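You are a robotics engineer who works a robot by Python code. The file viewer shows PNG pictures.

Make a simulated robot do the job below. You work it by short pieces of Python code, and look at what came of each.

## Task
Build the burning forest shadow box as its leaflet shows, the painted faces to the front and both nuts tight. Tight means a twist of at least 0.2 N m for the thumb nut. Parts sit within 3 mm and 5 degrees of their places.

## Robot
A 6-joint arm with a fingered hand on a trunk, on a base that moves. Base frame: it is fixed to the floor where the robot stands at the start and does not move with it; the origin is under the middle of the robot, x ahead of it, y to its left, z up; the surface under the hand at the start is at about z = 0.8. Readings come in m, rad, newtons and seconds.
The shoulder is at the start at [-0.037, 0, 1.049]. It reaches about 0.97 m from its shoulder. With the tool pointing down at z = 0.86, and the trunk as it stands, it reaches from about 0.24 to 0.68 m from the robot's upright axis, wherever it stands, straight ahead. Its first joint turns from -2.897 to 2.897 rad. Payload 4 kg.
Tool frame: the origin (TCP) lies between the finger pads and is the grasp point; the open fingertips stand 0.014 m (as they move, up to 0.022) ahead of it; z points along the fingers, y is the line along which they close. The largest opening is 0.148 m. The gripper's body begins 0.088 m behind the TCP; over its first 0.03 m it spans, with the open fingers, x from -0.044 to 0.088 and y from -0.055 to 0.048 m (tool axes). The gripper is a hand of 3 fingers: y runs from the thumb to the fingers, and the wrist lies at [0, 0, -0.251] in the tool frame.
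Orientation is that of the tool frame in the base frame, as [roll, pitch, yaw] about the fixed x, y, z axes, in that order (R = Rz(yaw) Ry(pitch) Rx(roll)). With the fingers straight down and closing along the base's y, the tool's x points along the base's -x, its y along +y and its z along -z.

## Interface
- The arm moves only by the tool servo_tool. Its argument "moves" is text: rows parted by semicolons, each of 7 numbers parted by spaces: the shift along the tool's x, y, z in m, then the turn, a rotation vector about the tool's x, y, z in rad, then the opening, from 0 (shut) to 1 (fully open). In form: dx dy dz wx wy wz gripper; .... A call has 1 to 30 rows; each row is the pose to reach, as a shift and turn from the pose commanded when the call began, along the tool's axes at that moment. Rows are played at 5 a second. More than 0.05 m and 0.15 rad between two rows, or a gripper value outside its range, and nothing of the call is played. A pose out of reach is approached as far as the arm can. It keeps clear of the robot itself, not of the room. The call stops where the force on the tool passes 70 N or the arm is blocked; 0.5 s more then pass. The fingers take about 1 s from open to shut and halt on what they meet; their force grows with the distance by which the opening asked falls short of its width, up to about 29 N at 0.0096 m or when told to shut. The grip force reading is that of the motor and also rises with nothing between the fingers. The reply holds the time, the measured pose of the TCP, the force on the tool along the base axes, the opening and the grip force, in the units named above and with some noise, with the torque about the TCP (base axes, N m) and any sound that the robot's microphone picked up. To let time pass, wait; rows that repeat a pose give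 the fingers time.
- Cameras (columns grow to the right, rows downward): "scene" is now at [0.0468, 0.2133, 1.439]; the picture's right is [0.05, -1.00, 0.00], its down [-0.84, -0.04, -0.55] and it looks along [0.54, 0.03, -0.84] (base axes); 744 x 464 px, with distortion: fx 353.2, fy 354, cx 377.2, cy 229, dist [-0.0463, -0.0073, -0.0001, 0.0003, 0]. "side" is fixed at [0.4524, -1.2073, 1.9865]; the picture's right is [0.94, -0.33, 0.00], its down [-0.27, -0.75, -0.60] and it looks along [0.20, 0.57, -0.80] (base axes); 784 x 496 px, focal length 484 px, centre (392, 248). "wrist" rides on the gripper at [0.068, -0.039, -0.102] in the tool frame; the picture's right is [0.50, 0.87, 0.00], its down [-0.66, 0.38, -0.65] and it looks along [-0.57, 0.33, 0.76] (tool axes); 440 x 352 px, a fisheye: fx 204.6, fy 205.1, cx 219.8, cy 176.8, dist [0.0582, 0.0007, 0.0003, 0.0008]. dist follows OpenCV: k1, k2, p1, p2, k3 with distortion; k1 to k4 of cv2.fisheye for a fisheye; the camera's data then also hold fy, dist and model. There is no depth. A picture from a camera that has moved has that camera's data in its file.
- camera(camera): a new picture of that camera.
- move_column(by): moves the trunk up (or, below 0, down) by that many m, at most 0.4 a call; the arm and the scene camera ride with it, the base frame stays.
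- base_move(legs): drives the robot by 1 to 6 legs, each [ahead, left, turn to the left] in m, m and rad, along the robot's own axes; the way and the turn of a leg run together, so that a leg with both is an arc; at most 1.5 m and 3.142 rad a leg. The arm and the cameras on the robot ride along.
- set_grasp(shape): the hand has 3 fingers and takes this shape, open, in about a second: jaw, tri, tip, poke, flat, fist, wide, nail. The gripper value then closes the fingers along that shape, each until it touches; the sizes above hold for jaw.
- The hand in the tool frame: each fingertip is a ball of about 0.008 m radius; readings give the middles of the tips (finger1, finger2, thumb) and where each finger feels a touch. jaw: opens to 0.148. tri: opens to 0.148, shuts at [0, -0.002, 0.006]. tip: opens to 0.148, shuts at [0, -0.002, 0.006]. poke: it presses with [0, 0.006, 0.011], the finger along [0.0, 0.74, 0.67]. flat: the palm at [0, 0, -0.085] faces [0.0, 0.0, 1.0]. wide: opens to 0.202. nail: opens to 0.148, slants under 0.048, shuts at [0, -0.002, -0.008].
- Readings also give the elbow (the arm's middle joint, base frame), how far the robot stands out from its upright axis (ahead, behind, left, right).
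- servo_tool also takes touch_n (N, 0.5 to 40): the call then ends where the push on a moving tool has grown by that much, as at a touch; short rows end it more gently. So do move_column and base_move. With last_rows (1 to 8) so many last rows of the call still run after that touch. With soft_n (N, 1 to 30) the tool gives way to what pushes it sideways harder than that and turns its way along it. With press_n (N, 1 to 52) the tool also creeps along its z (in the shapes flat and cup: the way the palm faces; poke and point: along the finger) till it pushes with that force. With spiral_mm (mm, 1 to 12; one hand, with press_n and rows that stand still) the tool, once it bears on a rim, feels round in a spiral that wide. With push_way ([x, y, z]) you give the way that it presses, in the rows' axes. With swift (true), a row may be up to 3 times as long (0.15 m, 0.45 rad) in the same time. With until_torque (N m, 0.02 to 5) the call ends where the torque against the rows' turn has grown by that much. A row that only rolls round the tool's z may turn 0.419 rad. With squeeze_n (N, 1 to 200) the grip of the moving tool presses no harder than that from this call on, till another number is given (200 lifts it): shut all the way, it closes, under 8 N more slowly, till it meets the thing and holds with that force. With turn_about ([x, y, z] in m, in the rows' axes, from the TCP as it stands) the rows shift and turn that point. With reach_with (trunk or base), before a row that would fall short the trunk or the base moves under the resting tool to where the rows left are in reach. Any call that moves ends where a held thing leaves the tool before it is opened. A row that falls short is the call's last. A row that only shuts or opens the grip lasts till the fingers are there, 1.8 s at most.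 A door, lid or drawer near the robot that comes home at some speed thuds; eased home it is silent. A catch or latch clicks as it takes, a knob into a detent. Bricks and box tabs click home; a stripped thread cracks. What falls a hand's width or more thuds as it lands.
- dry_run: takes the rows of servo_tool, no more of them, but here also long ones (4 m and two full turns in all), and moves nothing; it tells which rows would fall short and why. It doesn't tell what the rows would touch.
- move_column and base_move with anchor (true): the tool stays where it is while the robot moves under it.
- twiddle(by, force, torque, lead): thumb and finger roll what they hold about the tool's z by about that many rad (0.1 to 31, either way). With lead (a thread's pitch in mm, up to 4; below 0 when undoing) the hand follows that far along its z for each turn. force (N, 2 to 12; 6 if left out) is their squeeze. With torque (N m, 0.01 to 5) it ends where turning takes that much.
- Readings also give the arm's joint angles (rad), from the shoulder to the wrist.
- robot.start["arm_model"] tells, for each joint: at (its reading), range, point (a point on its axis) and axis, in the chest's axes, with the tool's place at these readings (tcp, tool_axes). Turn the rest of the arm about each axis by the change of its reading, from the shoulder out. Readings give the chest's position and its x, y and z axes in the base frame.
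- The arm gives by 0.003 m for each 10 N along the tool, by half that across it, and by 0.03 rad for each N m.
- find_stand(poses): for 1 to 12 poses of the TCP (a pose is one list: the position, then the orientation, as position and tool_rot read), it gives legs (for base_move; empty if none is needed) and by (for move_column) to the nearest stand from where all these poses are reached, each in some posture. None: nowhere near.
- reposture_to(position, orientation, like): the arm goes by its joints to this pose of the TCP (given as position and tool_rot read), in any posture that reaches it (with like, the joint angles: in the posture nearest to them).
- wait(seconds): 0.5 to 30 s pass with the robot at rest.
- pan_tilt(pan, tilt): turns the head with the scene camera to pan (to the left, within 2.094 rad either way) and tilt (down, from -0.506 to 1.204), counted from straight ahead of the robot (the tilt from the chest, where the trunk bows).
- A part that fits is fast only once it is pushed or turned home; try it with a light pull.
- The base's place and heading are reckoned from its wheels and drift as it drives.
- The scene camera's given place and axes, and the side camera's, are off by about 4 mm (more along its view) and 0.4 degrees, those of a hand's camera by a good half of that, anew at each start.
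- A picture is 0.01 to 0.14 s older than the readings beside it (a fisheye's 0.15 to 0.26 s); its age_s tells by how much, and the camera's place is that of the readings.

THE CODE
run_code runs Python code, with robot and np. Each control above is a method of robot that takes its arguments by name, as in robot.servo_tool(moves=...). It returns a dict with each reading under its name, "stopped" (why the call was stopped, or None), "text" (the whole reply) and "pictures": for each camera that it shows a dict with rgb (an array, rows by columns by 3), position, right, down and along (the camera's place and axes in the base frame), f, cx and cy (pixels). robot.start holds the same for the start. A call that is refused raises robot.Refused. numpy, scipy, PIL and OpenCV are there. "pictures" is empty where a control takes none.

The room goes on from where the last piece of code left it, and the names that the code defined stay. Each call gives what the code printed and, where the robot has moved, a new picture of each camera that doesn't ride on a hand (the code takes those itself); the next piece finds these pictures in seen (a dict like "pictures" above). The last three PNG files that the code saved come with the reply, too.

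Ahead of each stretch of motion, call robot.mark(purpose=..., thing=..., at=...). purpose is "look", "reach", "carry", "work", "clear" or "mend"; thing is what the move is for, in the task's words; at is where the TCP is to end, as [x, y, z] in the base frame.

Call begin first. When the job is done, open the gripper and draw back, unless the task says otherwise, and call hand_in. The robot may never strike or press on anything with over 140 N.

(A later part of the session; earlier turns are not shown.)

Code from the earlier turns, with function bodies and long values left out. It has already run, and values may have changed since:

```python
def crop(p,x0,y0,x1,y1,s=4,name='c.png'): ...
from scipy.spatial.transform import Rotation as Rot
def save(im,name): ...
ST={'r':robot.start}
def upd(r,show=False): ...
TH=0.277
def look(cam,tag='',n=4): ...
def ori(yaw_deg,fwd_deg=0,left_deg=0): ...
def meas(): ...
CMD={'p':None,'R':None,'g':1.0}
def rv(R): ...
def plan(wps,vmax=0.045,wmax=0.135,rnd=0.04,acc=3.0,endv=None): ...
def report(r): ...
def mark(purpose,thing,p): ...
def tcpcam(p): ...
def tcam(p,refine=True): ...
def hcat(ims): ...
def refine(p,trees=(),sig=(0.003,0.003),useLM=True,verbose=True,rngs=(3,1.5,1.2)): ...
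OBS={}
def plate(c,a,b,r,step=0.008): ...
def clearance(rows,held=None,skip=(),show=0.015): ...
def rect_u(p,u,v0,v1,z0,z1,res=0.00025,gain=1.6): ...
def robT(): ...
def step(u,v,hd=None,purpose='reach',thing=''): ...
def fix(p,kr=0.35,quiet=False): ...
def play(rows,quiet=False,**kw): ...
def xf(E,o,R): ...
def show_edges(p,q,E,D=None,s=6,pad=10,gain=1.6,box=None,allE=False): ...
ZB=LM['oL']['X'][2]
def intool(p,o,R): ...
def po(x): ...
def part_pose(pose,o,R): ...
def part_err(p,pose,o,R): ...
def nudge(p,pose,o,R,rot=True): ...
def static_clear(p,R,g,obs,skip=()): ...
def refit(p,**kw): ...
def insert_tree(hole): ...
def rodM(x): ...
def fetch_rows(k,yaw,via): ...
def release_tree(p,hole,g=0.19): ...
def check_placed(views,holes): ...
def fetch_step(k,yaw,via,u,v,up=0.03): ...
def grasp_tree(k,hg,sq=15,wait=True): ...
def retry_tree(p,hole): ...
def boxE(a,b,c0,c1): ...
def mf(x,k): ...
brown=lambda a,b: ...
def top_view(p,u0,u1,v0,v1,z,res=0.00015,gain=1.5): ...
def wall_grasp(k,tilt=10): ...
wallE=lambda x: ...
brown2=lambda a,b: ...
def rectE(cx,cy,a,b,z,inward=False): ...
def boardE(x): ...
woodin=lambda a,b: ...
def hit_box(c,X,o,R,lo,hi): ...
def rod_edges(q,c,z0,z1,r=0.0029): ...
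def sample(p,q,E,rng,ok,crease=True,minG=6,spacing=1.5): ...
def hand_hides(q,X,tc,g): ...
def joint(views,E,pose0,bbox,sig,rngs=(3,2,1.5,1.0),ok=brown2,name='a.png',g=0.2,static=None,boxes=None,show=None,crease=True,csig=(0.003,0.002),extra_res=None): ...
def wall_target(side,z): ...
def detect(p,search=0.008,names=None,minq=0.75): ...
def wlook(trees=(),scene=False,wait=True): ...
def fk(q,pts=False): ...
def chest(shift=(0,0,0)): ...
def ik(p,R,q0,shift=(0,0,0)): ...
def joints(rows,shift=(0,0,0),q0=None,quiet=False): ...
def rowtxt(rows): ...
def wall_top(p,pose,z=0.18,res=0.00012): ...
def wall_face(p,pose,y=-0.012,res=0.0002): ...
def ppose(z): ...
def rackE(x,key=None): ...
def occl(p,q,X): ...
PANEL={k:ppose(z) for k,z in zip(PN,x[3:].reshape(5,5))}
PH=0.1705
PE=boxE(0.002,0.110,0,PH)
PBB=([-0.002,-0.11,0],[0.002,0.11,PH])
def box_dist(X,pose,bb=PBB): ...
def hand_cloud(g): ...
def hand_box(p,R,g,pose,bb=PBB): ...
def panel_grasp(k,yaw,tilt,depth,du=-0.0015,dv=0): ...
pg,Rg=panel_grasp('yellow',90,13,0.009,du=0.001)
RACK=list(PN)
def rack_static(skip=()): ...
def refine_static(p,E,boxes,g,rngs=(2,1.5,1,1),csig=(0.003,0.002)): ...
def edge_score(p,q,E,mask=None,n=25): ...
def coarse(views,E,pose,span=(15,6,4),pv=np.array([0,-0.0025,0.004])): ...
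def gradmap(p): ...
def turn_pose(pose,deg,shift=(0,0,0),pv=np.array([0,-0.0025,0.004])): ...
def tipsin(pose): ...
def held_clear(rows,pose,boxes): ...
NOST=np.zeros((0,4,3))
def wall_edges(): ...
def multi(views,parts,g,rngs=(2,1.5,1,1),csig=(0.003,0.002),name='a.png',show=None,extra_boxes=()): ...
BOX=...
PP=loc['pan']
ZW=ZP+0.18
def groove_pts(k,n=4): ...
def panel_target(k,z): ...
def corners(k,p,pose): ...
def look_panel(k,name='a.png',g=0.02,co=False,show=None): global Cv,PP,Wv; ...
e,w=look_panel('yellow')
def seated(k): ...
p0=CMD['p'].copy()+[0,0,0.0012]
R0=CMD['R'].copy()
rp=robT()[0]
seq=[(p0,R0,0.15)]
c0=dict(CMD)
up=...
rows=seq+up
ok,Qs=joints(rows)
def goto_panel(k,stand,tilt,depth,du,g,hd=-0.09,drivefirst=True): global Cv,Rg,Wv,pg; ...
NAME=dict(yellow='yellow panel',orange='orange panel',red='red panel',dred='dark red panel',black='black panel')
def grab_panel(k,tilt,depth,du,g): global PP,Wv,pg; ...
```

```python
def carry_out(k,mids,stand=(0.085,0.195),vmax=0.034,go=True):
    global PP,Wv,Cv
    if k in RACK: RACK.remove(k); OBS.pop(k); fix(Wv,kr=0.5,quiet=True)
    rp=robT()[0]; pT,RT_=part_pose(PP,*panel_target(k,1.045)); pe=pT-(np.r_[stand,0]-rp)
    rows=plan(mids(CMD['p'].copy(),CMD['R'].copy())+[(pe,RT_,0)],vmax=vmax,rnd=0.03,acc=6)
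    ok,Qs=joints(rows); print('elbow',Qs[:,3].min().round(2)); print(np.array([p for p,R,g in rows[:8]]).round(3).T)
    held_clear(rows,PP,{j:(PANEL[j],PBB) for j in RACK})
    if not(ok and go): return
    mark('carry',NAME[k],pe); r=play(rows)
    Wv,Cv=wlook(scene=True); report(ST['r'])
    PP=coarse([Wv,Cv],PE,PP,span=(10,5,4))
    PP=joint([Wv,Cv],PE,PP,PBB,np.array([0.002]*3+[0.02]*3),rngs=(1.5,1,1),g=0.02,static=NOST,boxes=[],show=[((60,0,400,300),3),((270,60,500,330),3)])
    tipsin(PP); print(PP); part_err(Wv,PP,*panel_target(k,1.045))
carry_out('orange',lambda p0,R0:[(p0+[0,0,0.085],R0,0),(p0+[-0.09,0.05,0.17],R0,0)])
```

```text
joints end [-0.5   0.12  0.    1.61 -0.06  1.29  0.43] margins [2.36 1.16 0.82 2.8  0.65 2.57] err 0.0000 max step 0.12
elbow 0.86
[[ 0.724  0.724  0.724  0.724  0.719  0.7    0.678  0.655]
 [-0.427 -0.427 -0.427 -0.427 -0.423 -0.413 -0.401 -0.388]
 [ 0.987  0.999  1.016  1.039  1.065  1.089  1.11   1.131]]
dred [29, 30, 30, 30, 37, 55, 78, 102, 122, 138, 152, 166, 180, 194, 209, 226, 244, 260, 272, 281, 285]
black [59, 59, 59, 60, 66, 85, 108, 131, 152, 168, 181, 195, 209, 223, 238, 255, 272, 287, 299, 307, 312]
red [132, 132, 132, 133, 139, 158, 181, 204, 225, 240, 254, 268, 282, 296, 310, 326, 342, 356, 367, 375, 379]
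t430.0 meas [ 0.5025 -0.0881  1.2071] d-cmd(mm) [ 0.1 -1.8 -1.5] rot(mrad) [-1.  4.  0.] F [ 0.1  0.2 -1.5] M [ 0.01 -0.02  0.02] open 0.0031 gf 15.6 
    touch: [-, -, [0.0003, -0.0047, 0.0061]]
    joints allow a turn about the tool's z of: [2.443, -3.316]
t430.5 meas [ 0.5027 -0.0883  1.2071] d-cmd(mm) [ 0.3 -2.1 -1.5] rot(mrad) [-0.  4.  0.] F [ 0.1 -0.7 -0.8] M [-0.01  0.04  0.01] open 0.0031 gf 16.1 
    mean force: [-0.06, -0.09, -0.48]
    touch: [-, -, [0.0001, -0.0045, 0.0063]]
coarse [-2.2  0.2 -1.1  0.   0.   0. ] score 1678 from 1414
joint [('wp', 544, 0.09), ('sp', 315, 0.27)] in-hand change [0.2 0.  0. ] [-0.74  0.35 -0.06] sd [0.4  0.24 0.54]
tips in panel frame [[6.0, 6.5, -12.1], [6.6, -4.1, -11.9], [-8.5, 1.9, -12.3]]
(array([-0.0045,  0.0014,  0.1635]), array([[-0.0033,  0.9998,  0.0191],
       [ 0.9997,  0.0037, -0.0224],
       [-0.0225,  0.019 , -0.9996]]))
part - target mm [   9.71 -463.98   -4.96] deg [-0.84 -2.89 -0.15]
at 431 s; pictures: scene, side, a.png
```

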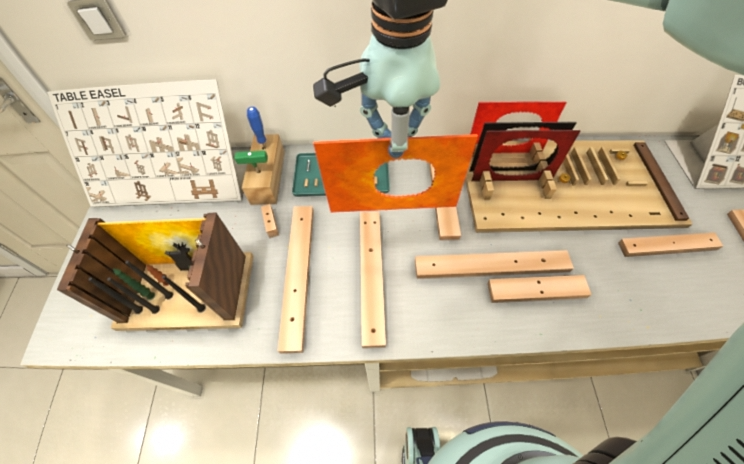

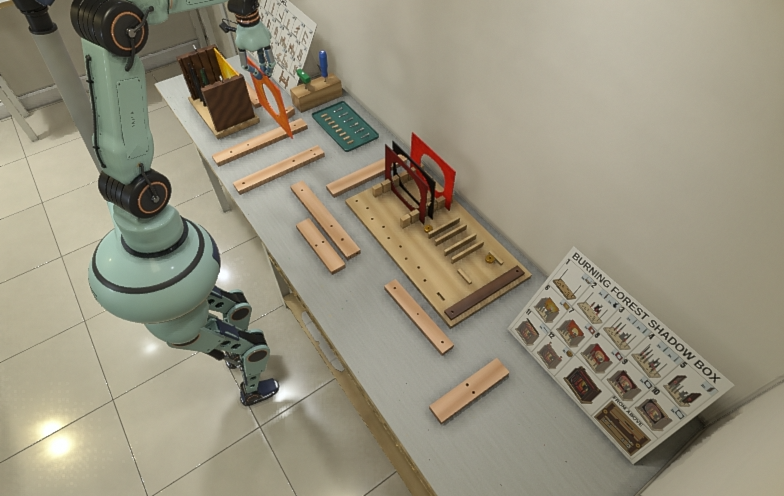

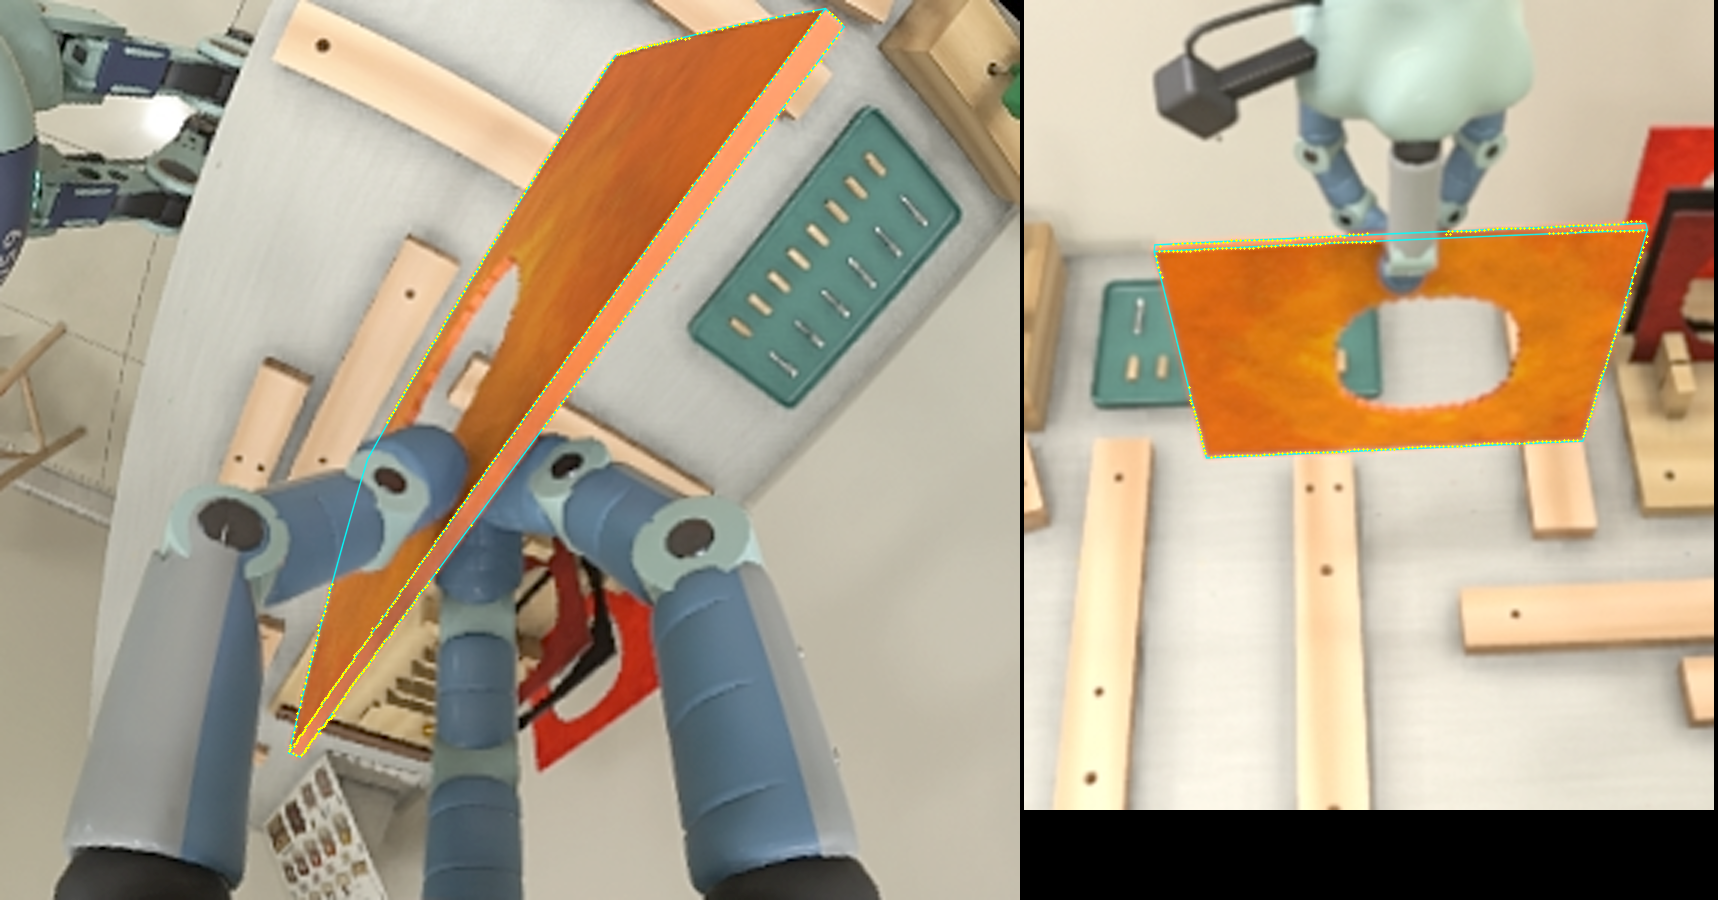

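```python
def to_box(k,stand=(0.083,0.188),hd=None):
    global e,w
    step(stand[0],stand[1],None if hd is None else TH+hd,'carry',NAME[k])
    e,w=look_panel(k,name=None,co=True)
    if abs(e[1])>0.04 or abs(e[0])>0.04: return
    fix(Wv,kr=1.0,quiet=True)
    pn,Rn=nudge(Wv,PP,*panel_target(k,ZW+0.005)); pm,_=nudge(Wv,PP,*panel_target(k,ZW+0.03))
    mark('carry',NAME[k],pn)
    rows=plan([(pm,Rn,0),(pn,Rn,0)],vmax=0.014,rnd=0.008,acc=2)
    r=play(rows)
    e,w=look_panel(k)
to_box('orange')
```

```text
drive [-0.038  0.453] 0.0 stopped None [0.0487, 0.2218, 0.117] clock 435.4
stand 13 [-0.0027 -0.0111  0.0782] n 19 med 0.16 max 0.27 robot uv [0.0859 0.198 ] hd -0.0818
t435.9 meas [0.5013 0.3746 1.2046] d-cmd(mm) [-1.6 -1.  -4. ] rot(mrad) [-1.  2.  5.] F [ 0.3  0.2 -0.8] M [-0.02 -0.   -0.01] open 0.0031 gf 15.9 
    mean force: [-0.33, 0.04, -0.64]
    touch: [-, -, [0.0, -0.0053, 0.0059]]
coarse [ 0.1  0.2 -0.5  1.   0.  -0.5] score 1650 from 1645
multi w:board 61 0.10 w:wL 37 0.26 w:wR 100 0.09 w:rods 7 0.19 w:pan 539 0.11 s:board 103 0.24 s:wL 147 0.12 s:wR 136 0.13 s:rods 14 0.67 s:yellow 83 0.19 s:pan 312 0.27
    wL [ 0.7 -0.6  0. ] [-0.    0.    0.06]
    wR [ 0.3 -0.1  0. ] [ 0.   -0.    0.02]
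    yellow [-0.3 -0.  -0.1] [-0.01 -0.    0.14]
    pan [-1.1 -0.   0.4] [-0.14  0.6  -0.17]
span 221.7 corner-groove  L [10.8 -3.  39.6]  R [10.2 -1.3 42.4]
cam-cmd [ 0.4  0.1 -4.7] [-1.7  2.   7.8]
part - target mm [10.51 -2.04 40.92] deg [-0.73 -2.85 -0.16]
t437.9 meas [0.4998 0.3734 1.1705] d-cmd(mm) [-1.2 -2.3  2.4] rot(mrad) [-2.  1. -7.] F [ 0.2  0.6 -0.7] M [-0.02  0.01 -0.04] open 0.0031 gf 16.5 
    touch: [-, -, [-0.0001, -0.0048, 0.0061]]
    joints allow a turn about the tool's z of: [2.618, -3.316]
multi w:board 69 0.13 w:wL 39 0.22 w:wR 84 0.09 w:pan 552 0.11 s:board 103 0.26 s:wL 137 0.14 s:wR 124 0.12 s:rods 14 0.66 s:pan 284 0.22
    wL [ 0.4 -0.6  0.1] [-0.    0.    0.09]
    wR [ 0.3 -0.2 -0.1] [ 0.   -0.    0.05]
    yellow [-0.  0.  0.] [ 0. -0. -0.]
    pan [0.1 0.1 0.3] [-0.16 -0.12  0.03]
span 221.6 corner-groove  L [ 0.7 -2.2  4.2]  R [-0.  -0.5  4.9]
cam-cmd [-0.1 -0.9 -0.2] [-1.1  0.3 -2.6]
part - target mm [ 0.37 -1.33  4.54] deg [-0.18 -0.14 -0.19]
at 438 s; pictures: scene, side, a.png
```

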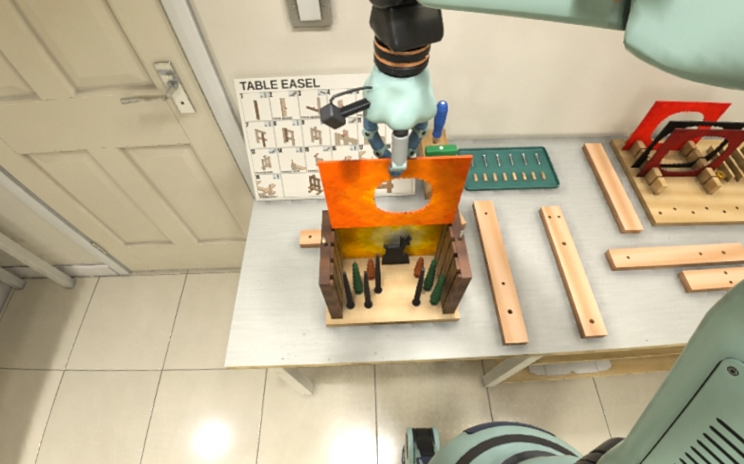

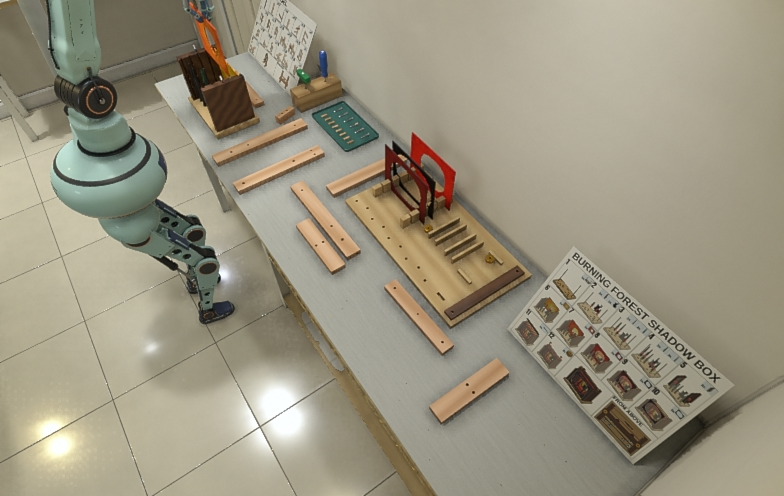

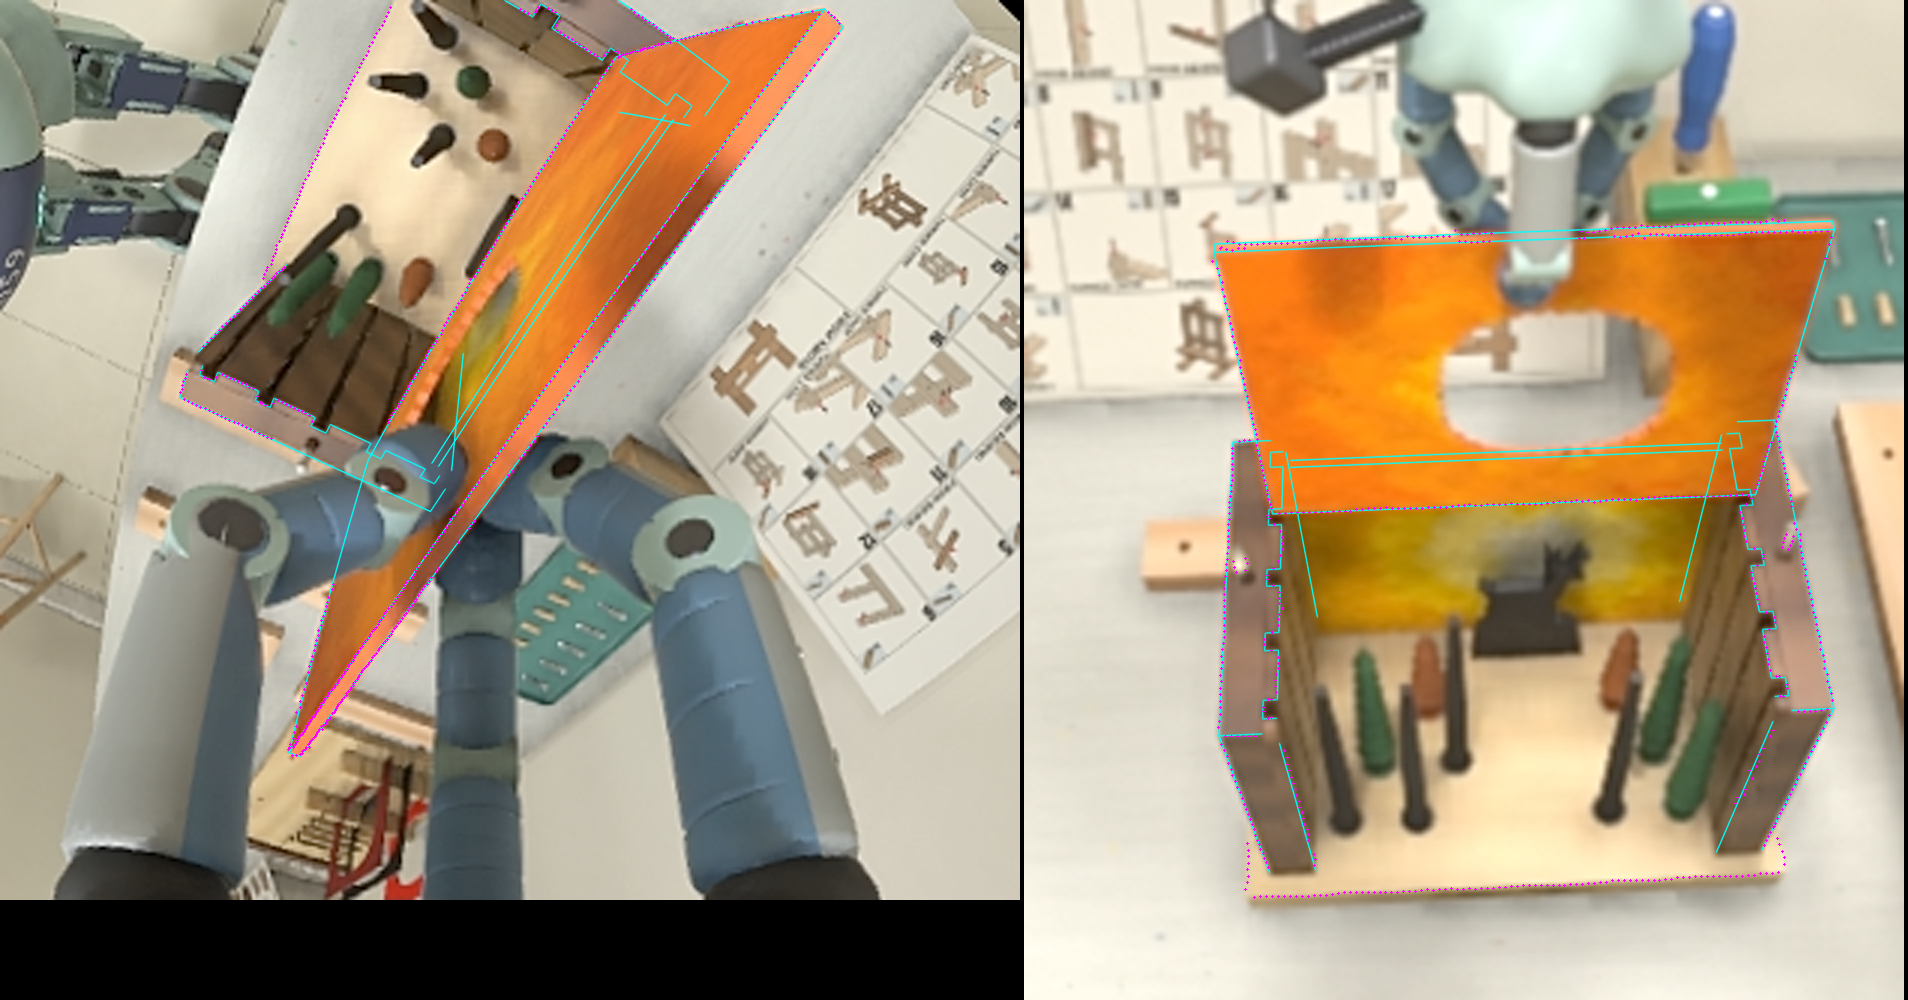

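```python
def trim(k,dz,gain=0.7):
    global e,w
    r=play([(CMD['p']-np.r_[e[:2]*gain,dz],CMD['R'],0)],quiet=True); e,w=look_panel(k,name=None)
def enter(k):
    global e,w
    p0=CMD['p'].copy(); R0=CMD['R']; h=e[2]
    rows=[(p0-np.r_[e[:2]*0.4,z],R0,0) for z in np.array([0.002,0.005,0.008,h+0.009]) if z<=h+0.009]
    r=play(rows,touch_n=4); e,w=look_panel(k); report(ST['r'])
trim('orange',0.002)
if abs(e[1])<0.00065 and abs(e[0])<0.0012: enter('orange')
```

```text
multi w:board 67 0.10 w:wL 43 0.21 w:wR 82 0.10 w:pan 554 0.11 s:board 103 0.25 s:wL 136 0.15 s:wR 127 0.12 s:rods 14 0.68 s:pan 280 0.23
    wL [ 0.5 -0.6  0.1] [-0.    0.    0.04]
    wR [ 0.2 -0.1 -0.1] [0.   0.   0.04]
    yellow [-0.  0. -0.] [ 0. -0. -0.]
    pan [-0.1 -0.1 -0.2] [-0.05  0.06 -0.02]
span 221.5 corner-groove  L [ 1.1 -0.5  2.6]  R [0.2 1.1 3.3]
cam-cmd [0.2 0.  0.1] [-2.5  0.3 -3.3]
part - target mm [0.64 0.31 2.96] deg [-0.19 -0.19 -0.22]
t440.6 meas [0.4991 0.3744 1.156 ] d-cmd(mm) [-1.3 -2.1  1.9] rot(mrad) [-2.  1. -7.] F [ 0.  -0.2 -0.2] M [ 0.    0.01 -0.01] open 0.0031 gf 15.7 
    touch: [-, -, [-0.0001, -0.005, 0.0055]]
    joints allow a turn about the tool's z of: [2.618, -3.316]
multi w:board 70 0.10 w:wL 41 0.22 w:wR 80 0.09 w:pan 549 0.10 s:board 103 0.24 s:wL 134 0.16 s:wR 125 0.13 s:rods 14 0.64 s:pan 281 0.24
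    wL [ 0.5 -0.5  0.1] [-0.    0.    0.07]
    wR [ 0.2 -0.1 -0.1] [0.   0.   0.05]
    yellow [-0. -0.  0.] [ 0.  0. -0.]
    pan [-0.1 -0.1 -0.1] [-0.   -0.02 -0.01]
span 221.6 corner-groove  L [ 0.3 -0.6 -8.8]  R [-0.6  1.  -7.8]
cam-cmd [-0.3  0.3  0.6] [-2.2  0.3 -3.2]
part - target mm [-0.13  0.22 -8.29] deg [-0.2  -0.2  -0.23]
t441.1 meas [0.4991 0.3744 1.1561] d-cmd(mm) [-1.3 -2.1  2. ] rot(mrad) [-2.  1. -7.] F [ 0.3  0.2 -0.3] M [ 0.04 -0.01  0.  ] open 0.0031 gf 16.0 
    mean force: [0.09, -0.17, -0.8]
    touch: [-, -, [-0.0002, -0.0053, 0.0068]]
at 441 s; pictures: scene, side, a.png
```

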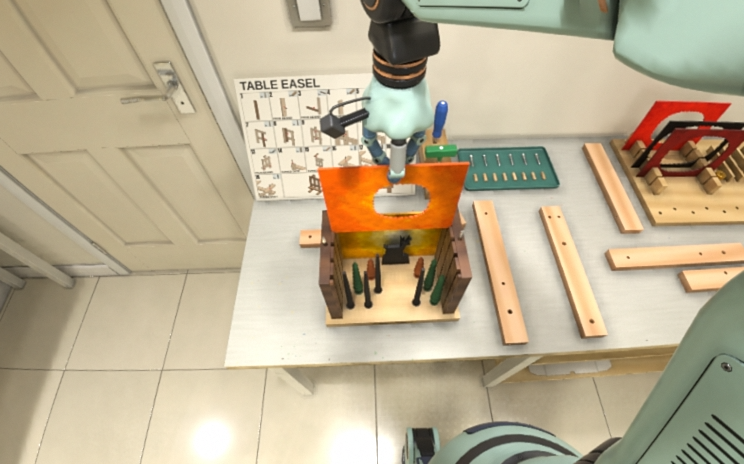

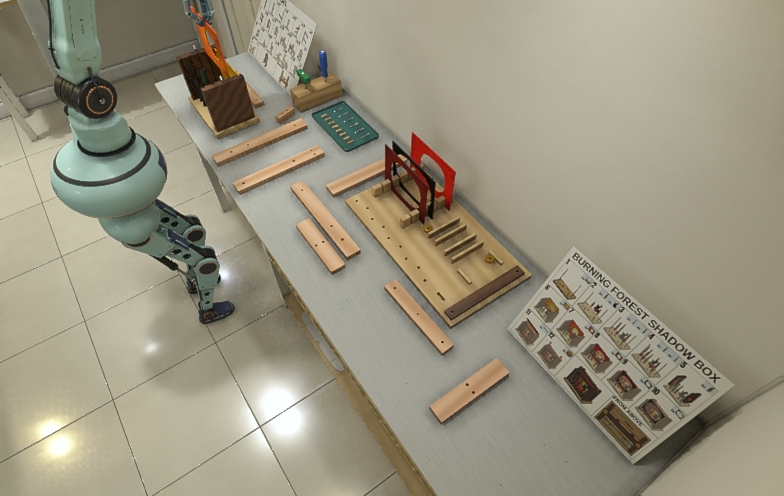

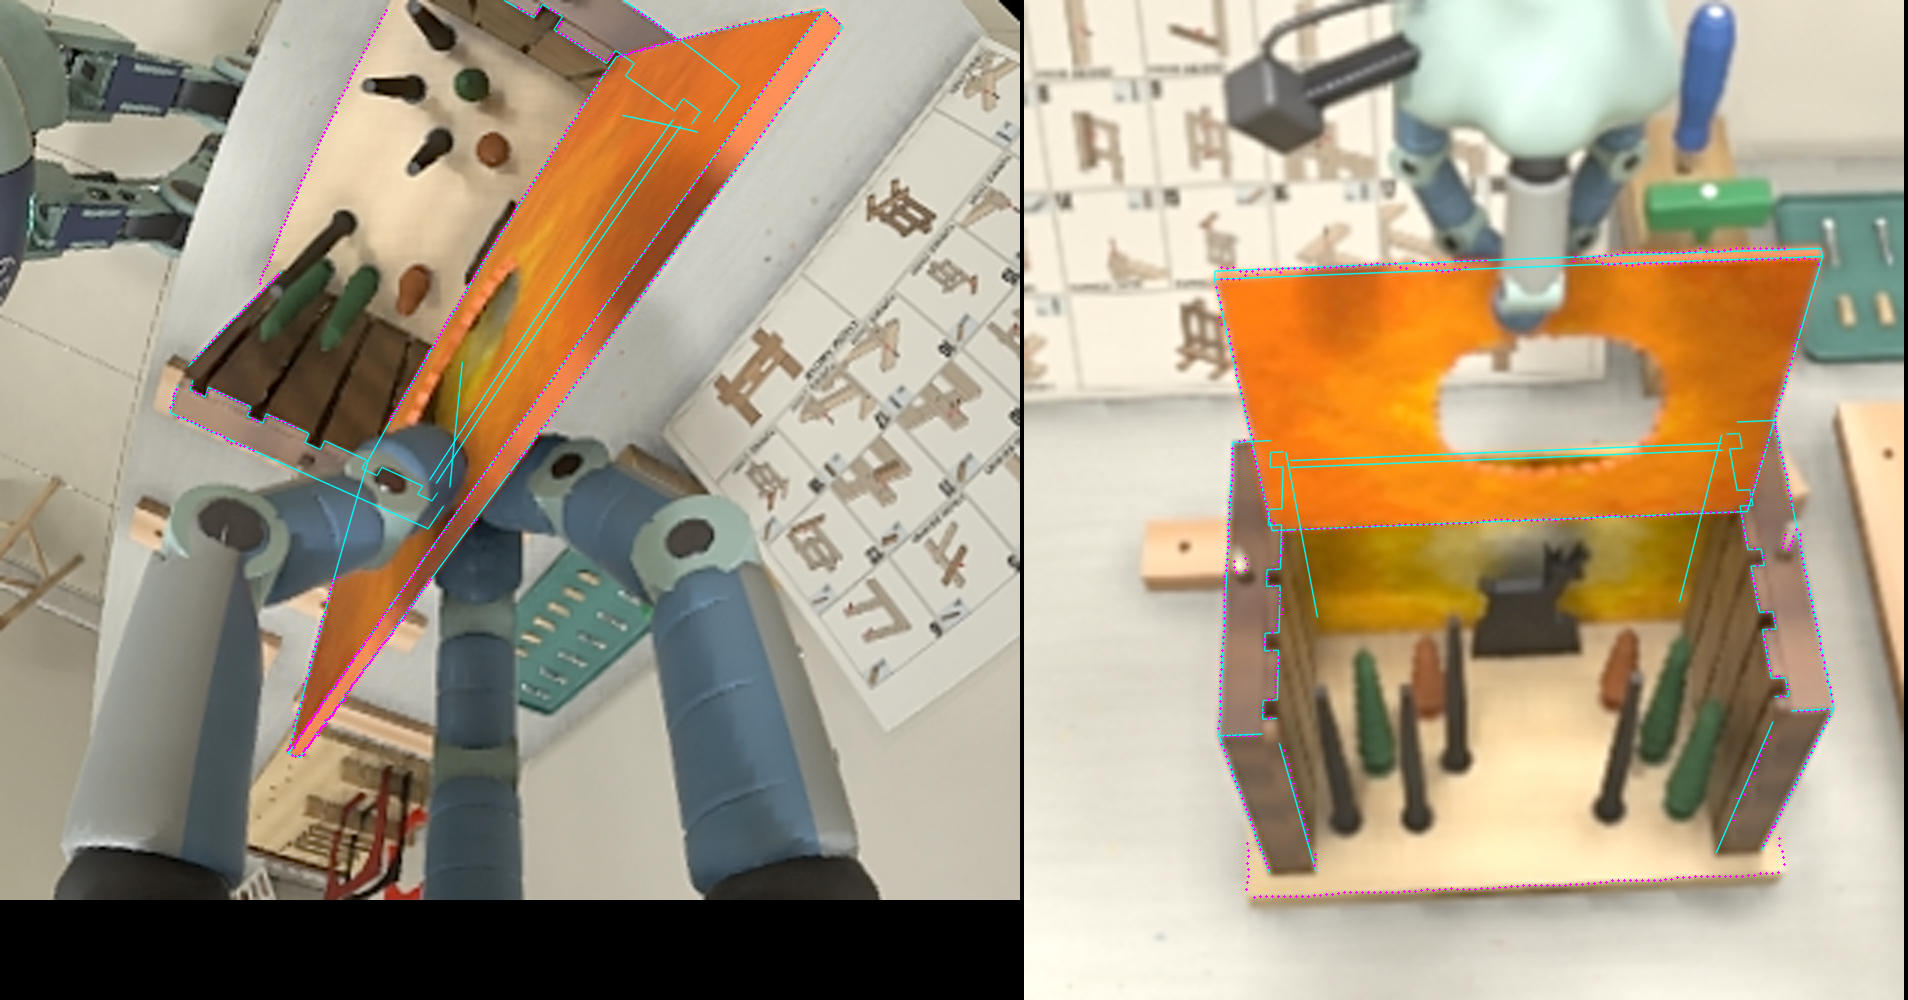

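```python
INB=['yellow']
def end_clear(k):
    p,R=part_pose(PP,*panel_target(k,ZB))
    for g in (0.03,0.11,0.14): print(g,[hand_box(p,R,g,panel_target(j,ZB)) for j in INB[-1:]+[k]],static_clear(p,R,g,OBS,skip=['in_'+j for j in INB]))
def slide(k):
    global e,w
    p0=CMD['p'].copy(); m0=meas()[0].copy(); dz=ZW+e[2]-ZB
    top=e[:2]+np.array([w[1],-w[0]])*0.165; c=np.r_[-top*0.8,0]; Rn=Rot.from_rotvec(-w*0.7).as_matrix()@CMD['R']
    mark('carry',NAME[k],p0-[0,0,dz])
    rows=plan([(p0+c*0.8-[0,0,0.025],Rn,0),(p0+c-[0,0,dz-0.004],Rn,0)],vmax=0.012,acc=1.5,rnd=0.005)+[(p0+c-[0,0,dz-z],Rn,0) for z in (0.002,0,-0.0015)]
    r=play(rows,touch_n=7); print('descent',((meas()[0]-m0)*1000).round(1),dz)
    e,w=look_panel(k); report(ST['r']); print('above board',(e[2]+ZW-ZB)*1000); tipsin(PP)
end_clear('orange'); slide('orange')
```

```text
0.03 [(np.float64(4.3), 'f21'), (np.float64(-2.7), 'f12')] (np.float64(0.0254797697193842), 'kM', 'th')
0.11 [(np.float64(1.8), 'f21'), (np.float64(0.2), 'f12')] (np.float64(0.023028420291734037), 'kM', 'th')
0.14 [(np.float64(1.0), 'f21'), (np.float64(1.3), 'f12')] (np.float64(0.02236624090998564), 'kM', 'th')
t448.5 meas [0.5005 0.3755 0.9887] d-cmd(mm) [-0.5 -0.3  2.8] rot(mrad) [-0. -0. -3.] F [0.1 1.1 3.7] M [ 0.01  0.02 -0.02] open 0.0031 gf 15.9 
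    touch: [-, -, [-0.0004, -0.0049, 0.0063]]
    joints allow a turn about the tool's z of: [2.618, -3.316]
descent [   1.4    1.2 -167.4] 0.16670896459273166
multi w:board 87 0.11 w:wL 129 0.14 w:wR 170 0.12 w:yellow 187 0.24 w:pan 446 0.09 s:board 102 0.14 s:wL 143 0.14 s:wR 141 0.11 s:rods 8 0.32 s:yellow 18 0.17 s:pan 166 0.16
    wL [ 0.6 -0.5  0.1] [-0.   -0.    0.02]
    wR [0.3 0.4 0.1] [-0.    0.   -0.07]
    yellow [ 0.   0.  -0.1] [-0.01  0.    0.05]
    pan [ 0.  -0.3 -1.6] [-0.27 -0.28  0.14]
span 221.5 corner-groove  L [   0.5   -0.4 -174.6]  R [   0.6    1.1 -174.1]
cam-cmd [-0.8  0.8  1.2] [ 1.8 -2.5  0.6]
part - target mm [   0.55    0.35 -174.32] deg [-0.1  -0.5   0.01]
t449.1 meas [0.5003 0.3755 0.9887] d-cmd(mm) [-0.7 -0.4  2.8] rot(mrad) [-0. -0. -3.] F [-0.1  0.   2.3] M [-0.    0.03  0.  ] open 0.0031 gf 16.0 
    mean force: [0.18, -0.06, 2.44]
    touch: [-, -, [0.0, -0.0055, 0.0059]]
above board 0.676205181243561
tips in panel frame [[6.3, 6.7, -13.8], [6.9, -3.9, -13.7], [-8.2, 2.1, -14.0]]
at 449 s; pictures: scene, side, a.png
```

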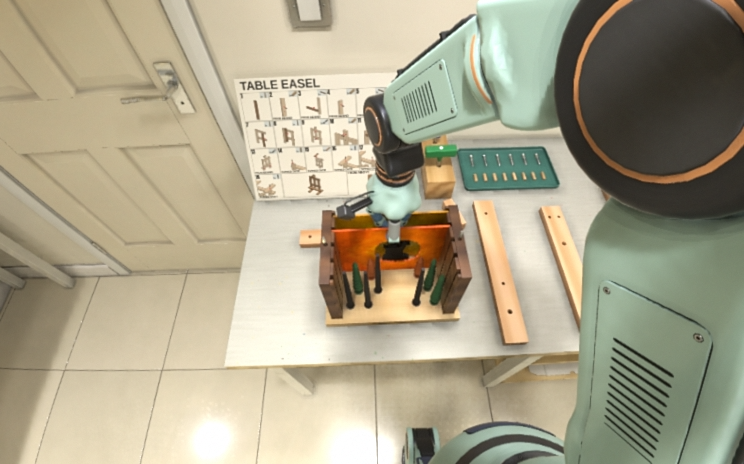

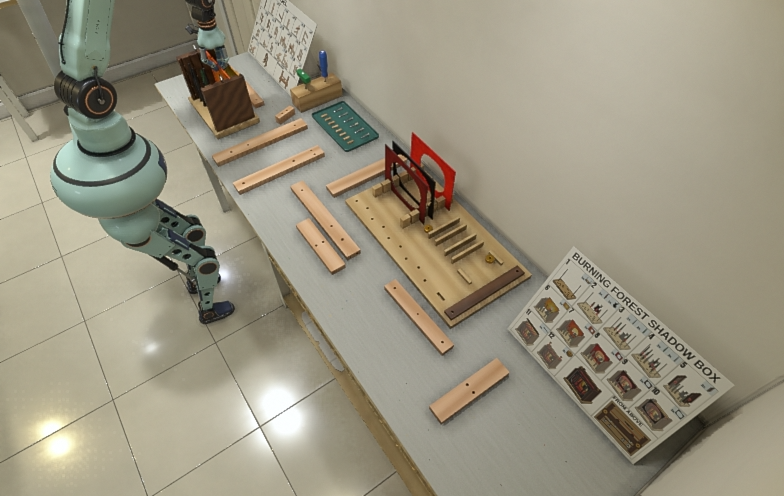

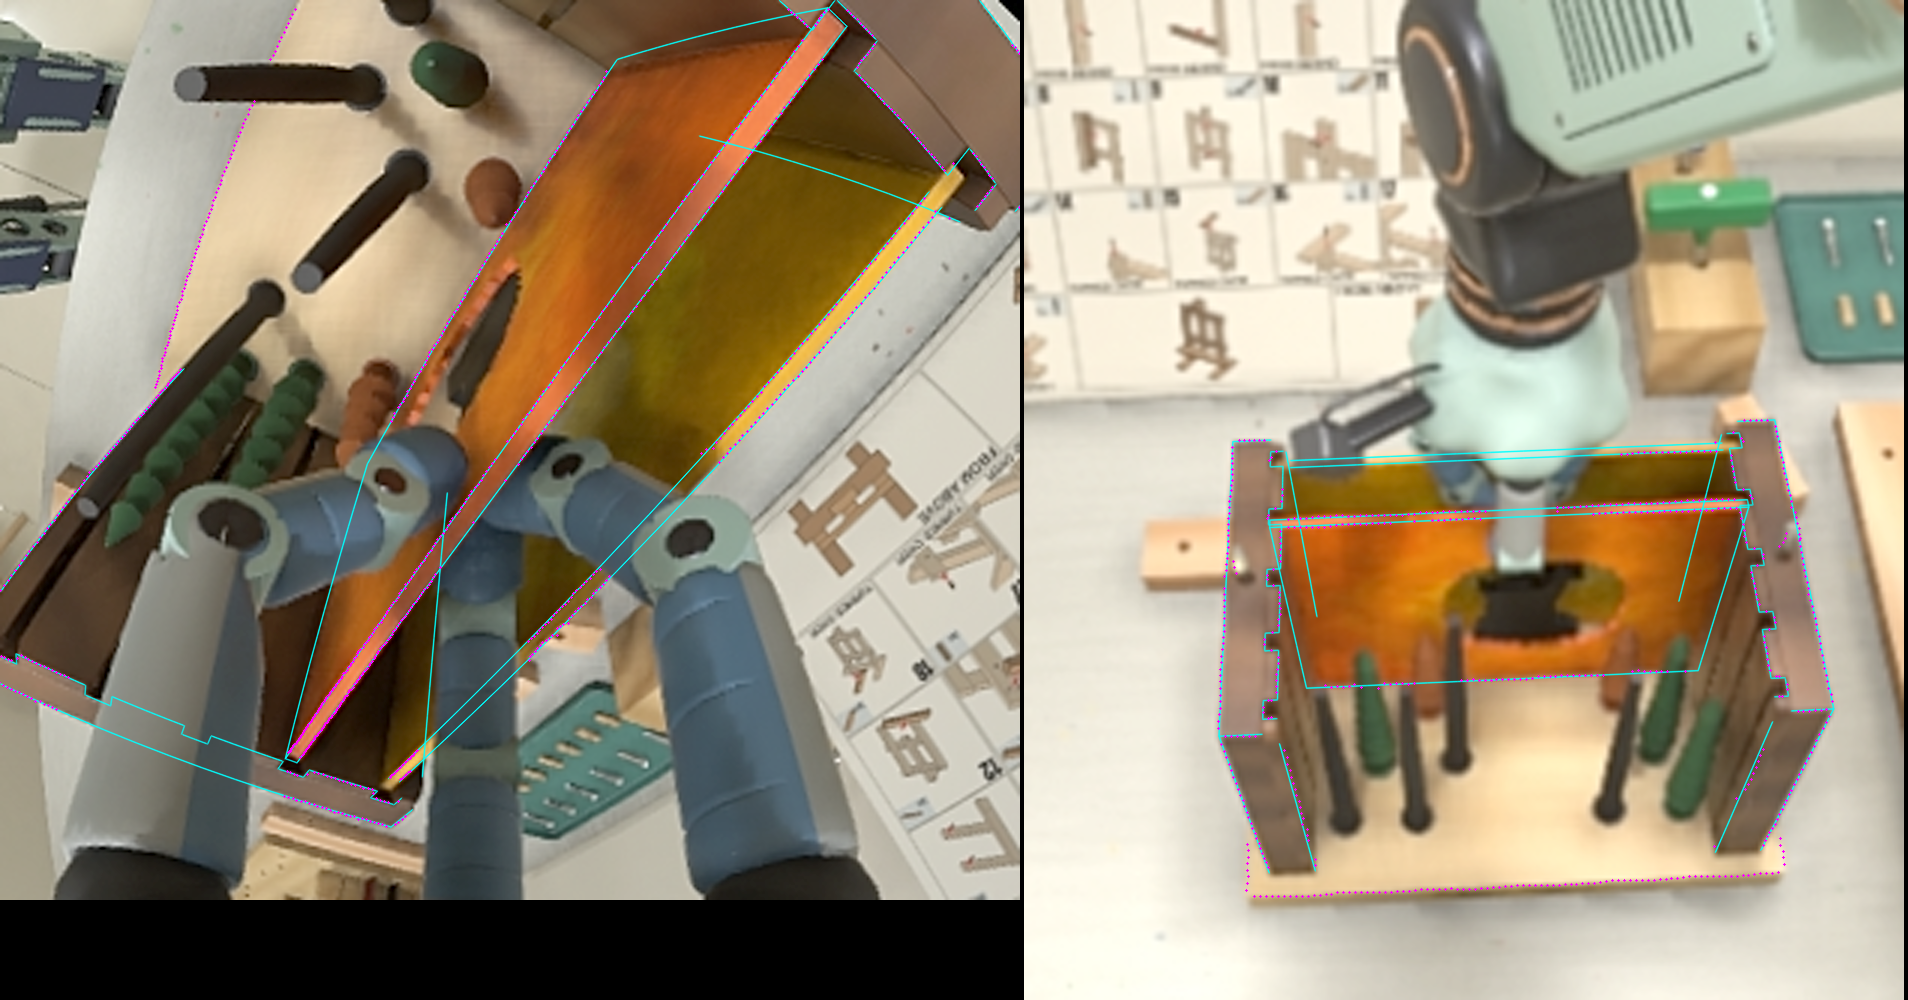

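```python
def release(k,pe,Re,g=0.12,ge=0.17,via=None):
    seated(k); INB.append(k)
    fix(Wv,kr=0.5,quiet=True); p0=CMD['p'].copy(); CMD['p']=p0-[0,0,0.0008]; R0=CMD['R'].copy()
    seq=[(p0+[-0.001,0,0.0005],R0,g)]
    c0=dict(CMD); CMD['p'],CMD['R'],CMD['g']=seq[-1]
    up=plan([(p0+[-0.001,0,0.045],R0,g)]+(via or [(p0+[0.015,-0.02,0.10],R0,ge)])+[(pe,Re,ge)],vmax=0.042,wmax=0.145,acc=3,rnd=0.03)
    CMD.update(c0); rows=seq+up
    rows=[(p,R,g if p[2]<p0[2]+0.04 else ge) for p,R,_ in rows]
    clearance(rows,show=0.03); ok,Qs=joints(rows)
    if not ok: return False
    mark('clear',NAME[k],pe); r=play(rows)
    c=look('scene'); detect(c,0.005); refine(c,verbose=False)
    loc,wor=multi([c],BOX,0.17,show=[((290,180,490,340),5)],name='b.png'); return True
rp=robT()[0]
if release('orange',np.array([0.56,rp[1],1.11]),ori(-90,8)):
    step(0.090,-0.428,TH-0.07,'reach',NAME['red']); c=look('scene'); detect(c,0.005); refine(c,verbose=False)
    save(hcat([rect_u(c,0.855,-0.30,-0.56,0.90,1.0,res=0.0004),rect_u(c,0.753,-0.30,-0.56,0.81,1.0,res=0.0004)]),'a.png')
    for tilt in (17,18,19,20):
        p,R=panel_grasp('red',-90,tilt,0.012,du=-0.001); print(tilt,end=' '); ok,Qs=joints([(p,R,0),(p+[0,0,0.048],R,0)]); print('   ',Qs[:,3],[hand_box(p,R,0.18,PANEL[k]) for k in ('black','red')])
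```

```text
clear: {'kM': ('21', 'th', '1/10'), 'in_yellow': ('2', 'f2', '1/10'), 'in_orange': ('-2', 'f1', '2/10')}
joints end [-0.08  0.17  0.    1.83 -0.01  0.9   0.  ] margins [2.39 1.64 0.65 2.83 1.   2.61] err 0.0000 max step 0.10
t451.4 meas [0.5579 0.1962 1.1113] d-cmd(mm) [-2.1 -1.9  1.3] rot(mrad) [3. 5. 1.] F [ 0.  -0.9  0.4] M [0.02 0.02 0.  ] open 0.0252 gf 0.1 
    joints allow a turn about the tool's z of: [2.967, -2.967]
multi s:board 103 0.15 s:wL 146 0.14 s:wR 143 0.12 s:rods 12 0.51 s:yellow 80 0.14 s:orange 146 0.28
    wL [ 0.4 -0.6  0.1] [-0.   -0.    0.14]
    wR [0.2 0.1 0.1] [-0.    0.   -0.08]
    yellow [-0.6 -0.  -0.1] [-0.01 -0.    0.08]
    orange [0.2 0.  0.1] [-0.    0.    0.02]
drive [ 0.052 -0.624] 0.012 stopped None [0.17, -0.3651, 0.109] clock 457.1
stand 14 [ 0.0001 -0.0219  0.0855] n 26 med 0.14 max 0.35 robot uv [ 0.0915 -0.4116] hd -0.0825
t457.6 meas [ 0.5602 -0.4151  1.1117] d-cmd(mm) [-5.4 -3.1  1.7] rot(mrad) [2. 5. 4.] F [-0.3 -0.6 -0.4] M [ 0.01  0.01 -0.03] open 0.0252 gf 0.1 
    mean force: [0.05, -0.31, -0.42]
17 joints end [-0.06  1.14  0.    0.35 -0.    1.26 -0.01] margins [2.81 0.92 0.31 2.86 0.75 3.  ] err 0.0000 max step 0.16
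    [0.5092 0.3467] [(np.float64(11.4), 'th1'), (np.float64(2.7), 'f12')]
18 joints end [-0.06  1.08  0.    0.47 -0.    1.18 -0.01] margins [2.81 0.97 0.44 2.86 0.83 3.  ] err 0.0000 max step 0.12
    [0.5822 0.4711] [(np.float64(10.5), 'th1'), (np.float64(2.6), 'f12')]
19 joints end [-0.06  1.04  0.    0.55 -0.    1.12 -0.01] margins [2.81 1.   0.52 2.86 0.89 3.  ] err 0.0000 max step 0.11
    [0.6429 0.5528] [(np.float64(9.5), 'th1'), (np.float64(2.5), 'f12')]
20 joints end [-0.06  1.01  0.    0.62 -0.    1.06 -0.01] margins [2.81 1.02 0.58 2.86 0.94 3.  ] err 0.0000 max step 0.11
    [0.696  0.6185] [(np.float64(8.6), 'th0'), (np.float64(2.4), 'f12')]
at 458 s; pictures: scene, side, b.png, a.png
```

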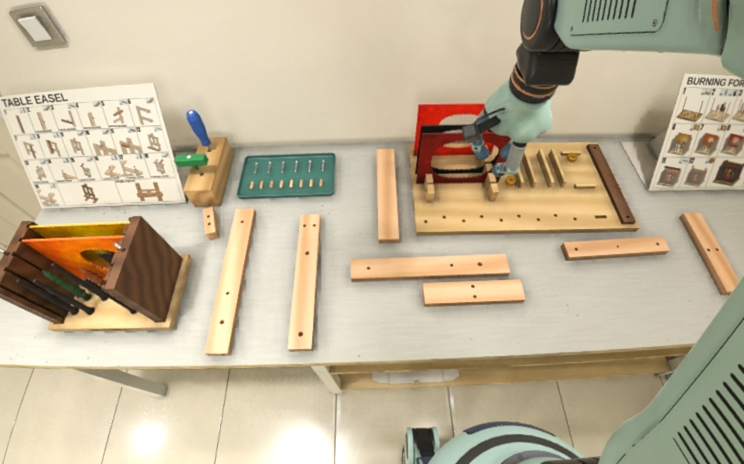

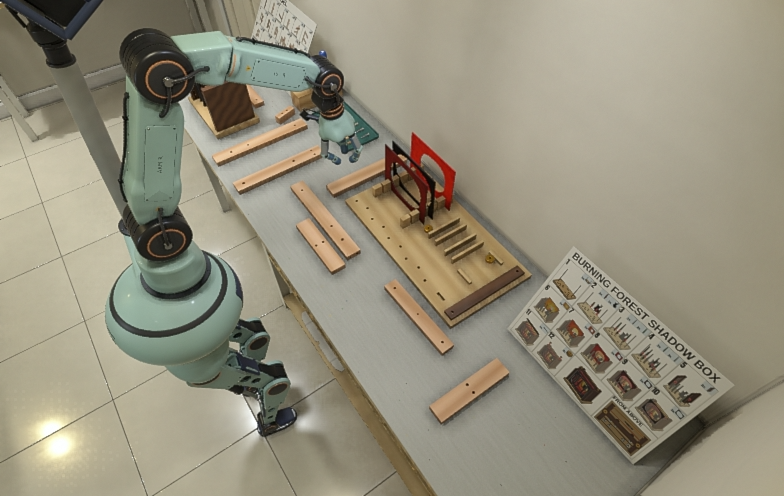

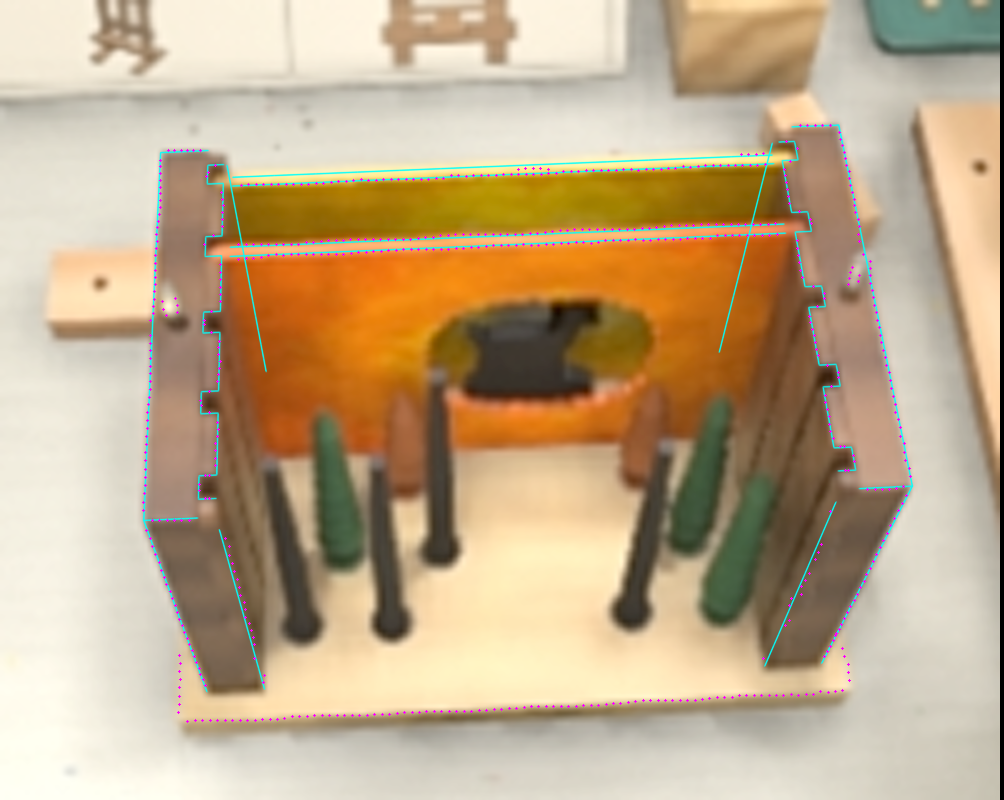

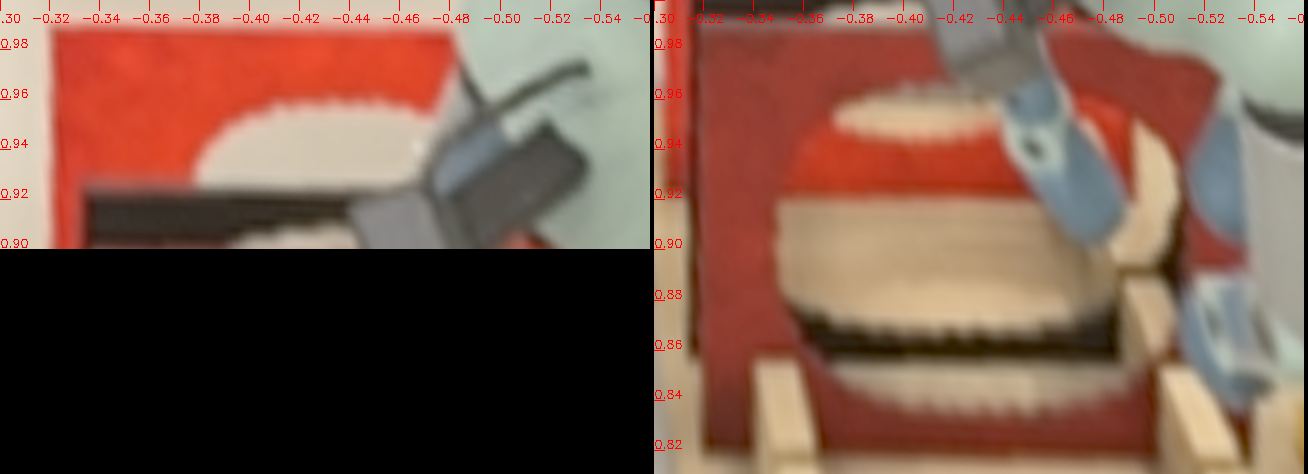

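```python
goto_panel('red',None,18.5,0.012,-0.001,0.17,drivefirst=False)
```

```text
joints end [-0.06  1.06  0.    0.56 -0.    1.1  -0.01] margins [2.79 1.   0.52 2.85 0.91 3.  ] err 0.0000 max step 0.21
elbow 0.56
clear: {'red': ('13', 'th', '10/10')}
t459.9 meas [ 0.8563 -0.4292  1.0135] d-cmd(mm) [-2.1  0.3 -0.7] rot(mrad) [-4.  8.  4.] F [-1.1  0.2 -0.7] M [-0.03 -0.01 -0.04] open 0.0252 gf 0.1 
    joints allow a turn about the tool's z of: [2.967, -2.967]
static n 903 med 0.13 dp [ 1.2 -3.2 -0.4 -0.4  1.3  0.9]
cam-cmd [-0.5  3.4 -1.3] [-3.   5.3  6.7]
at 460 s; pictures: scene, side, a.png
```

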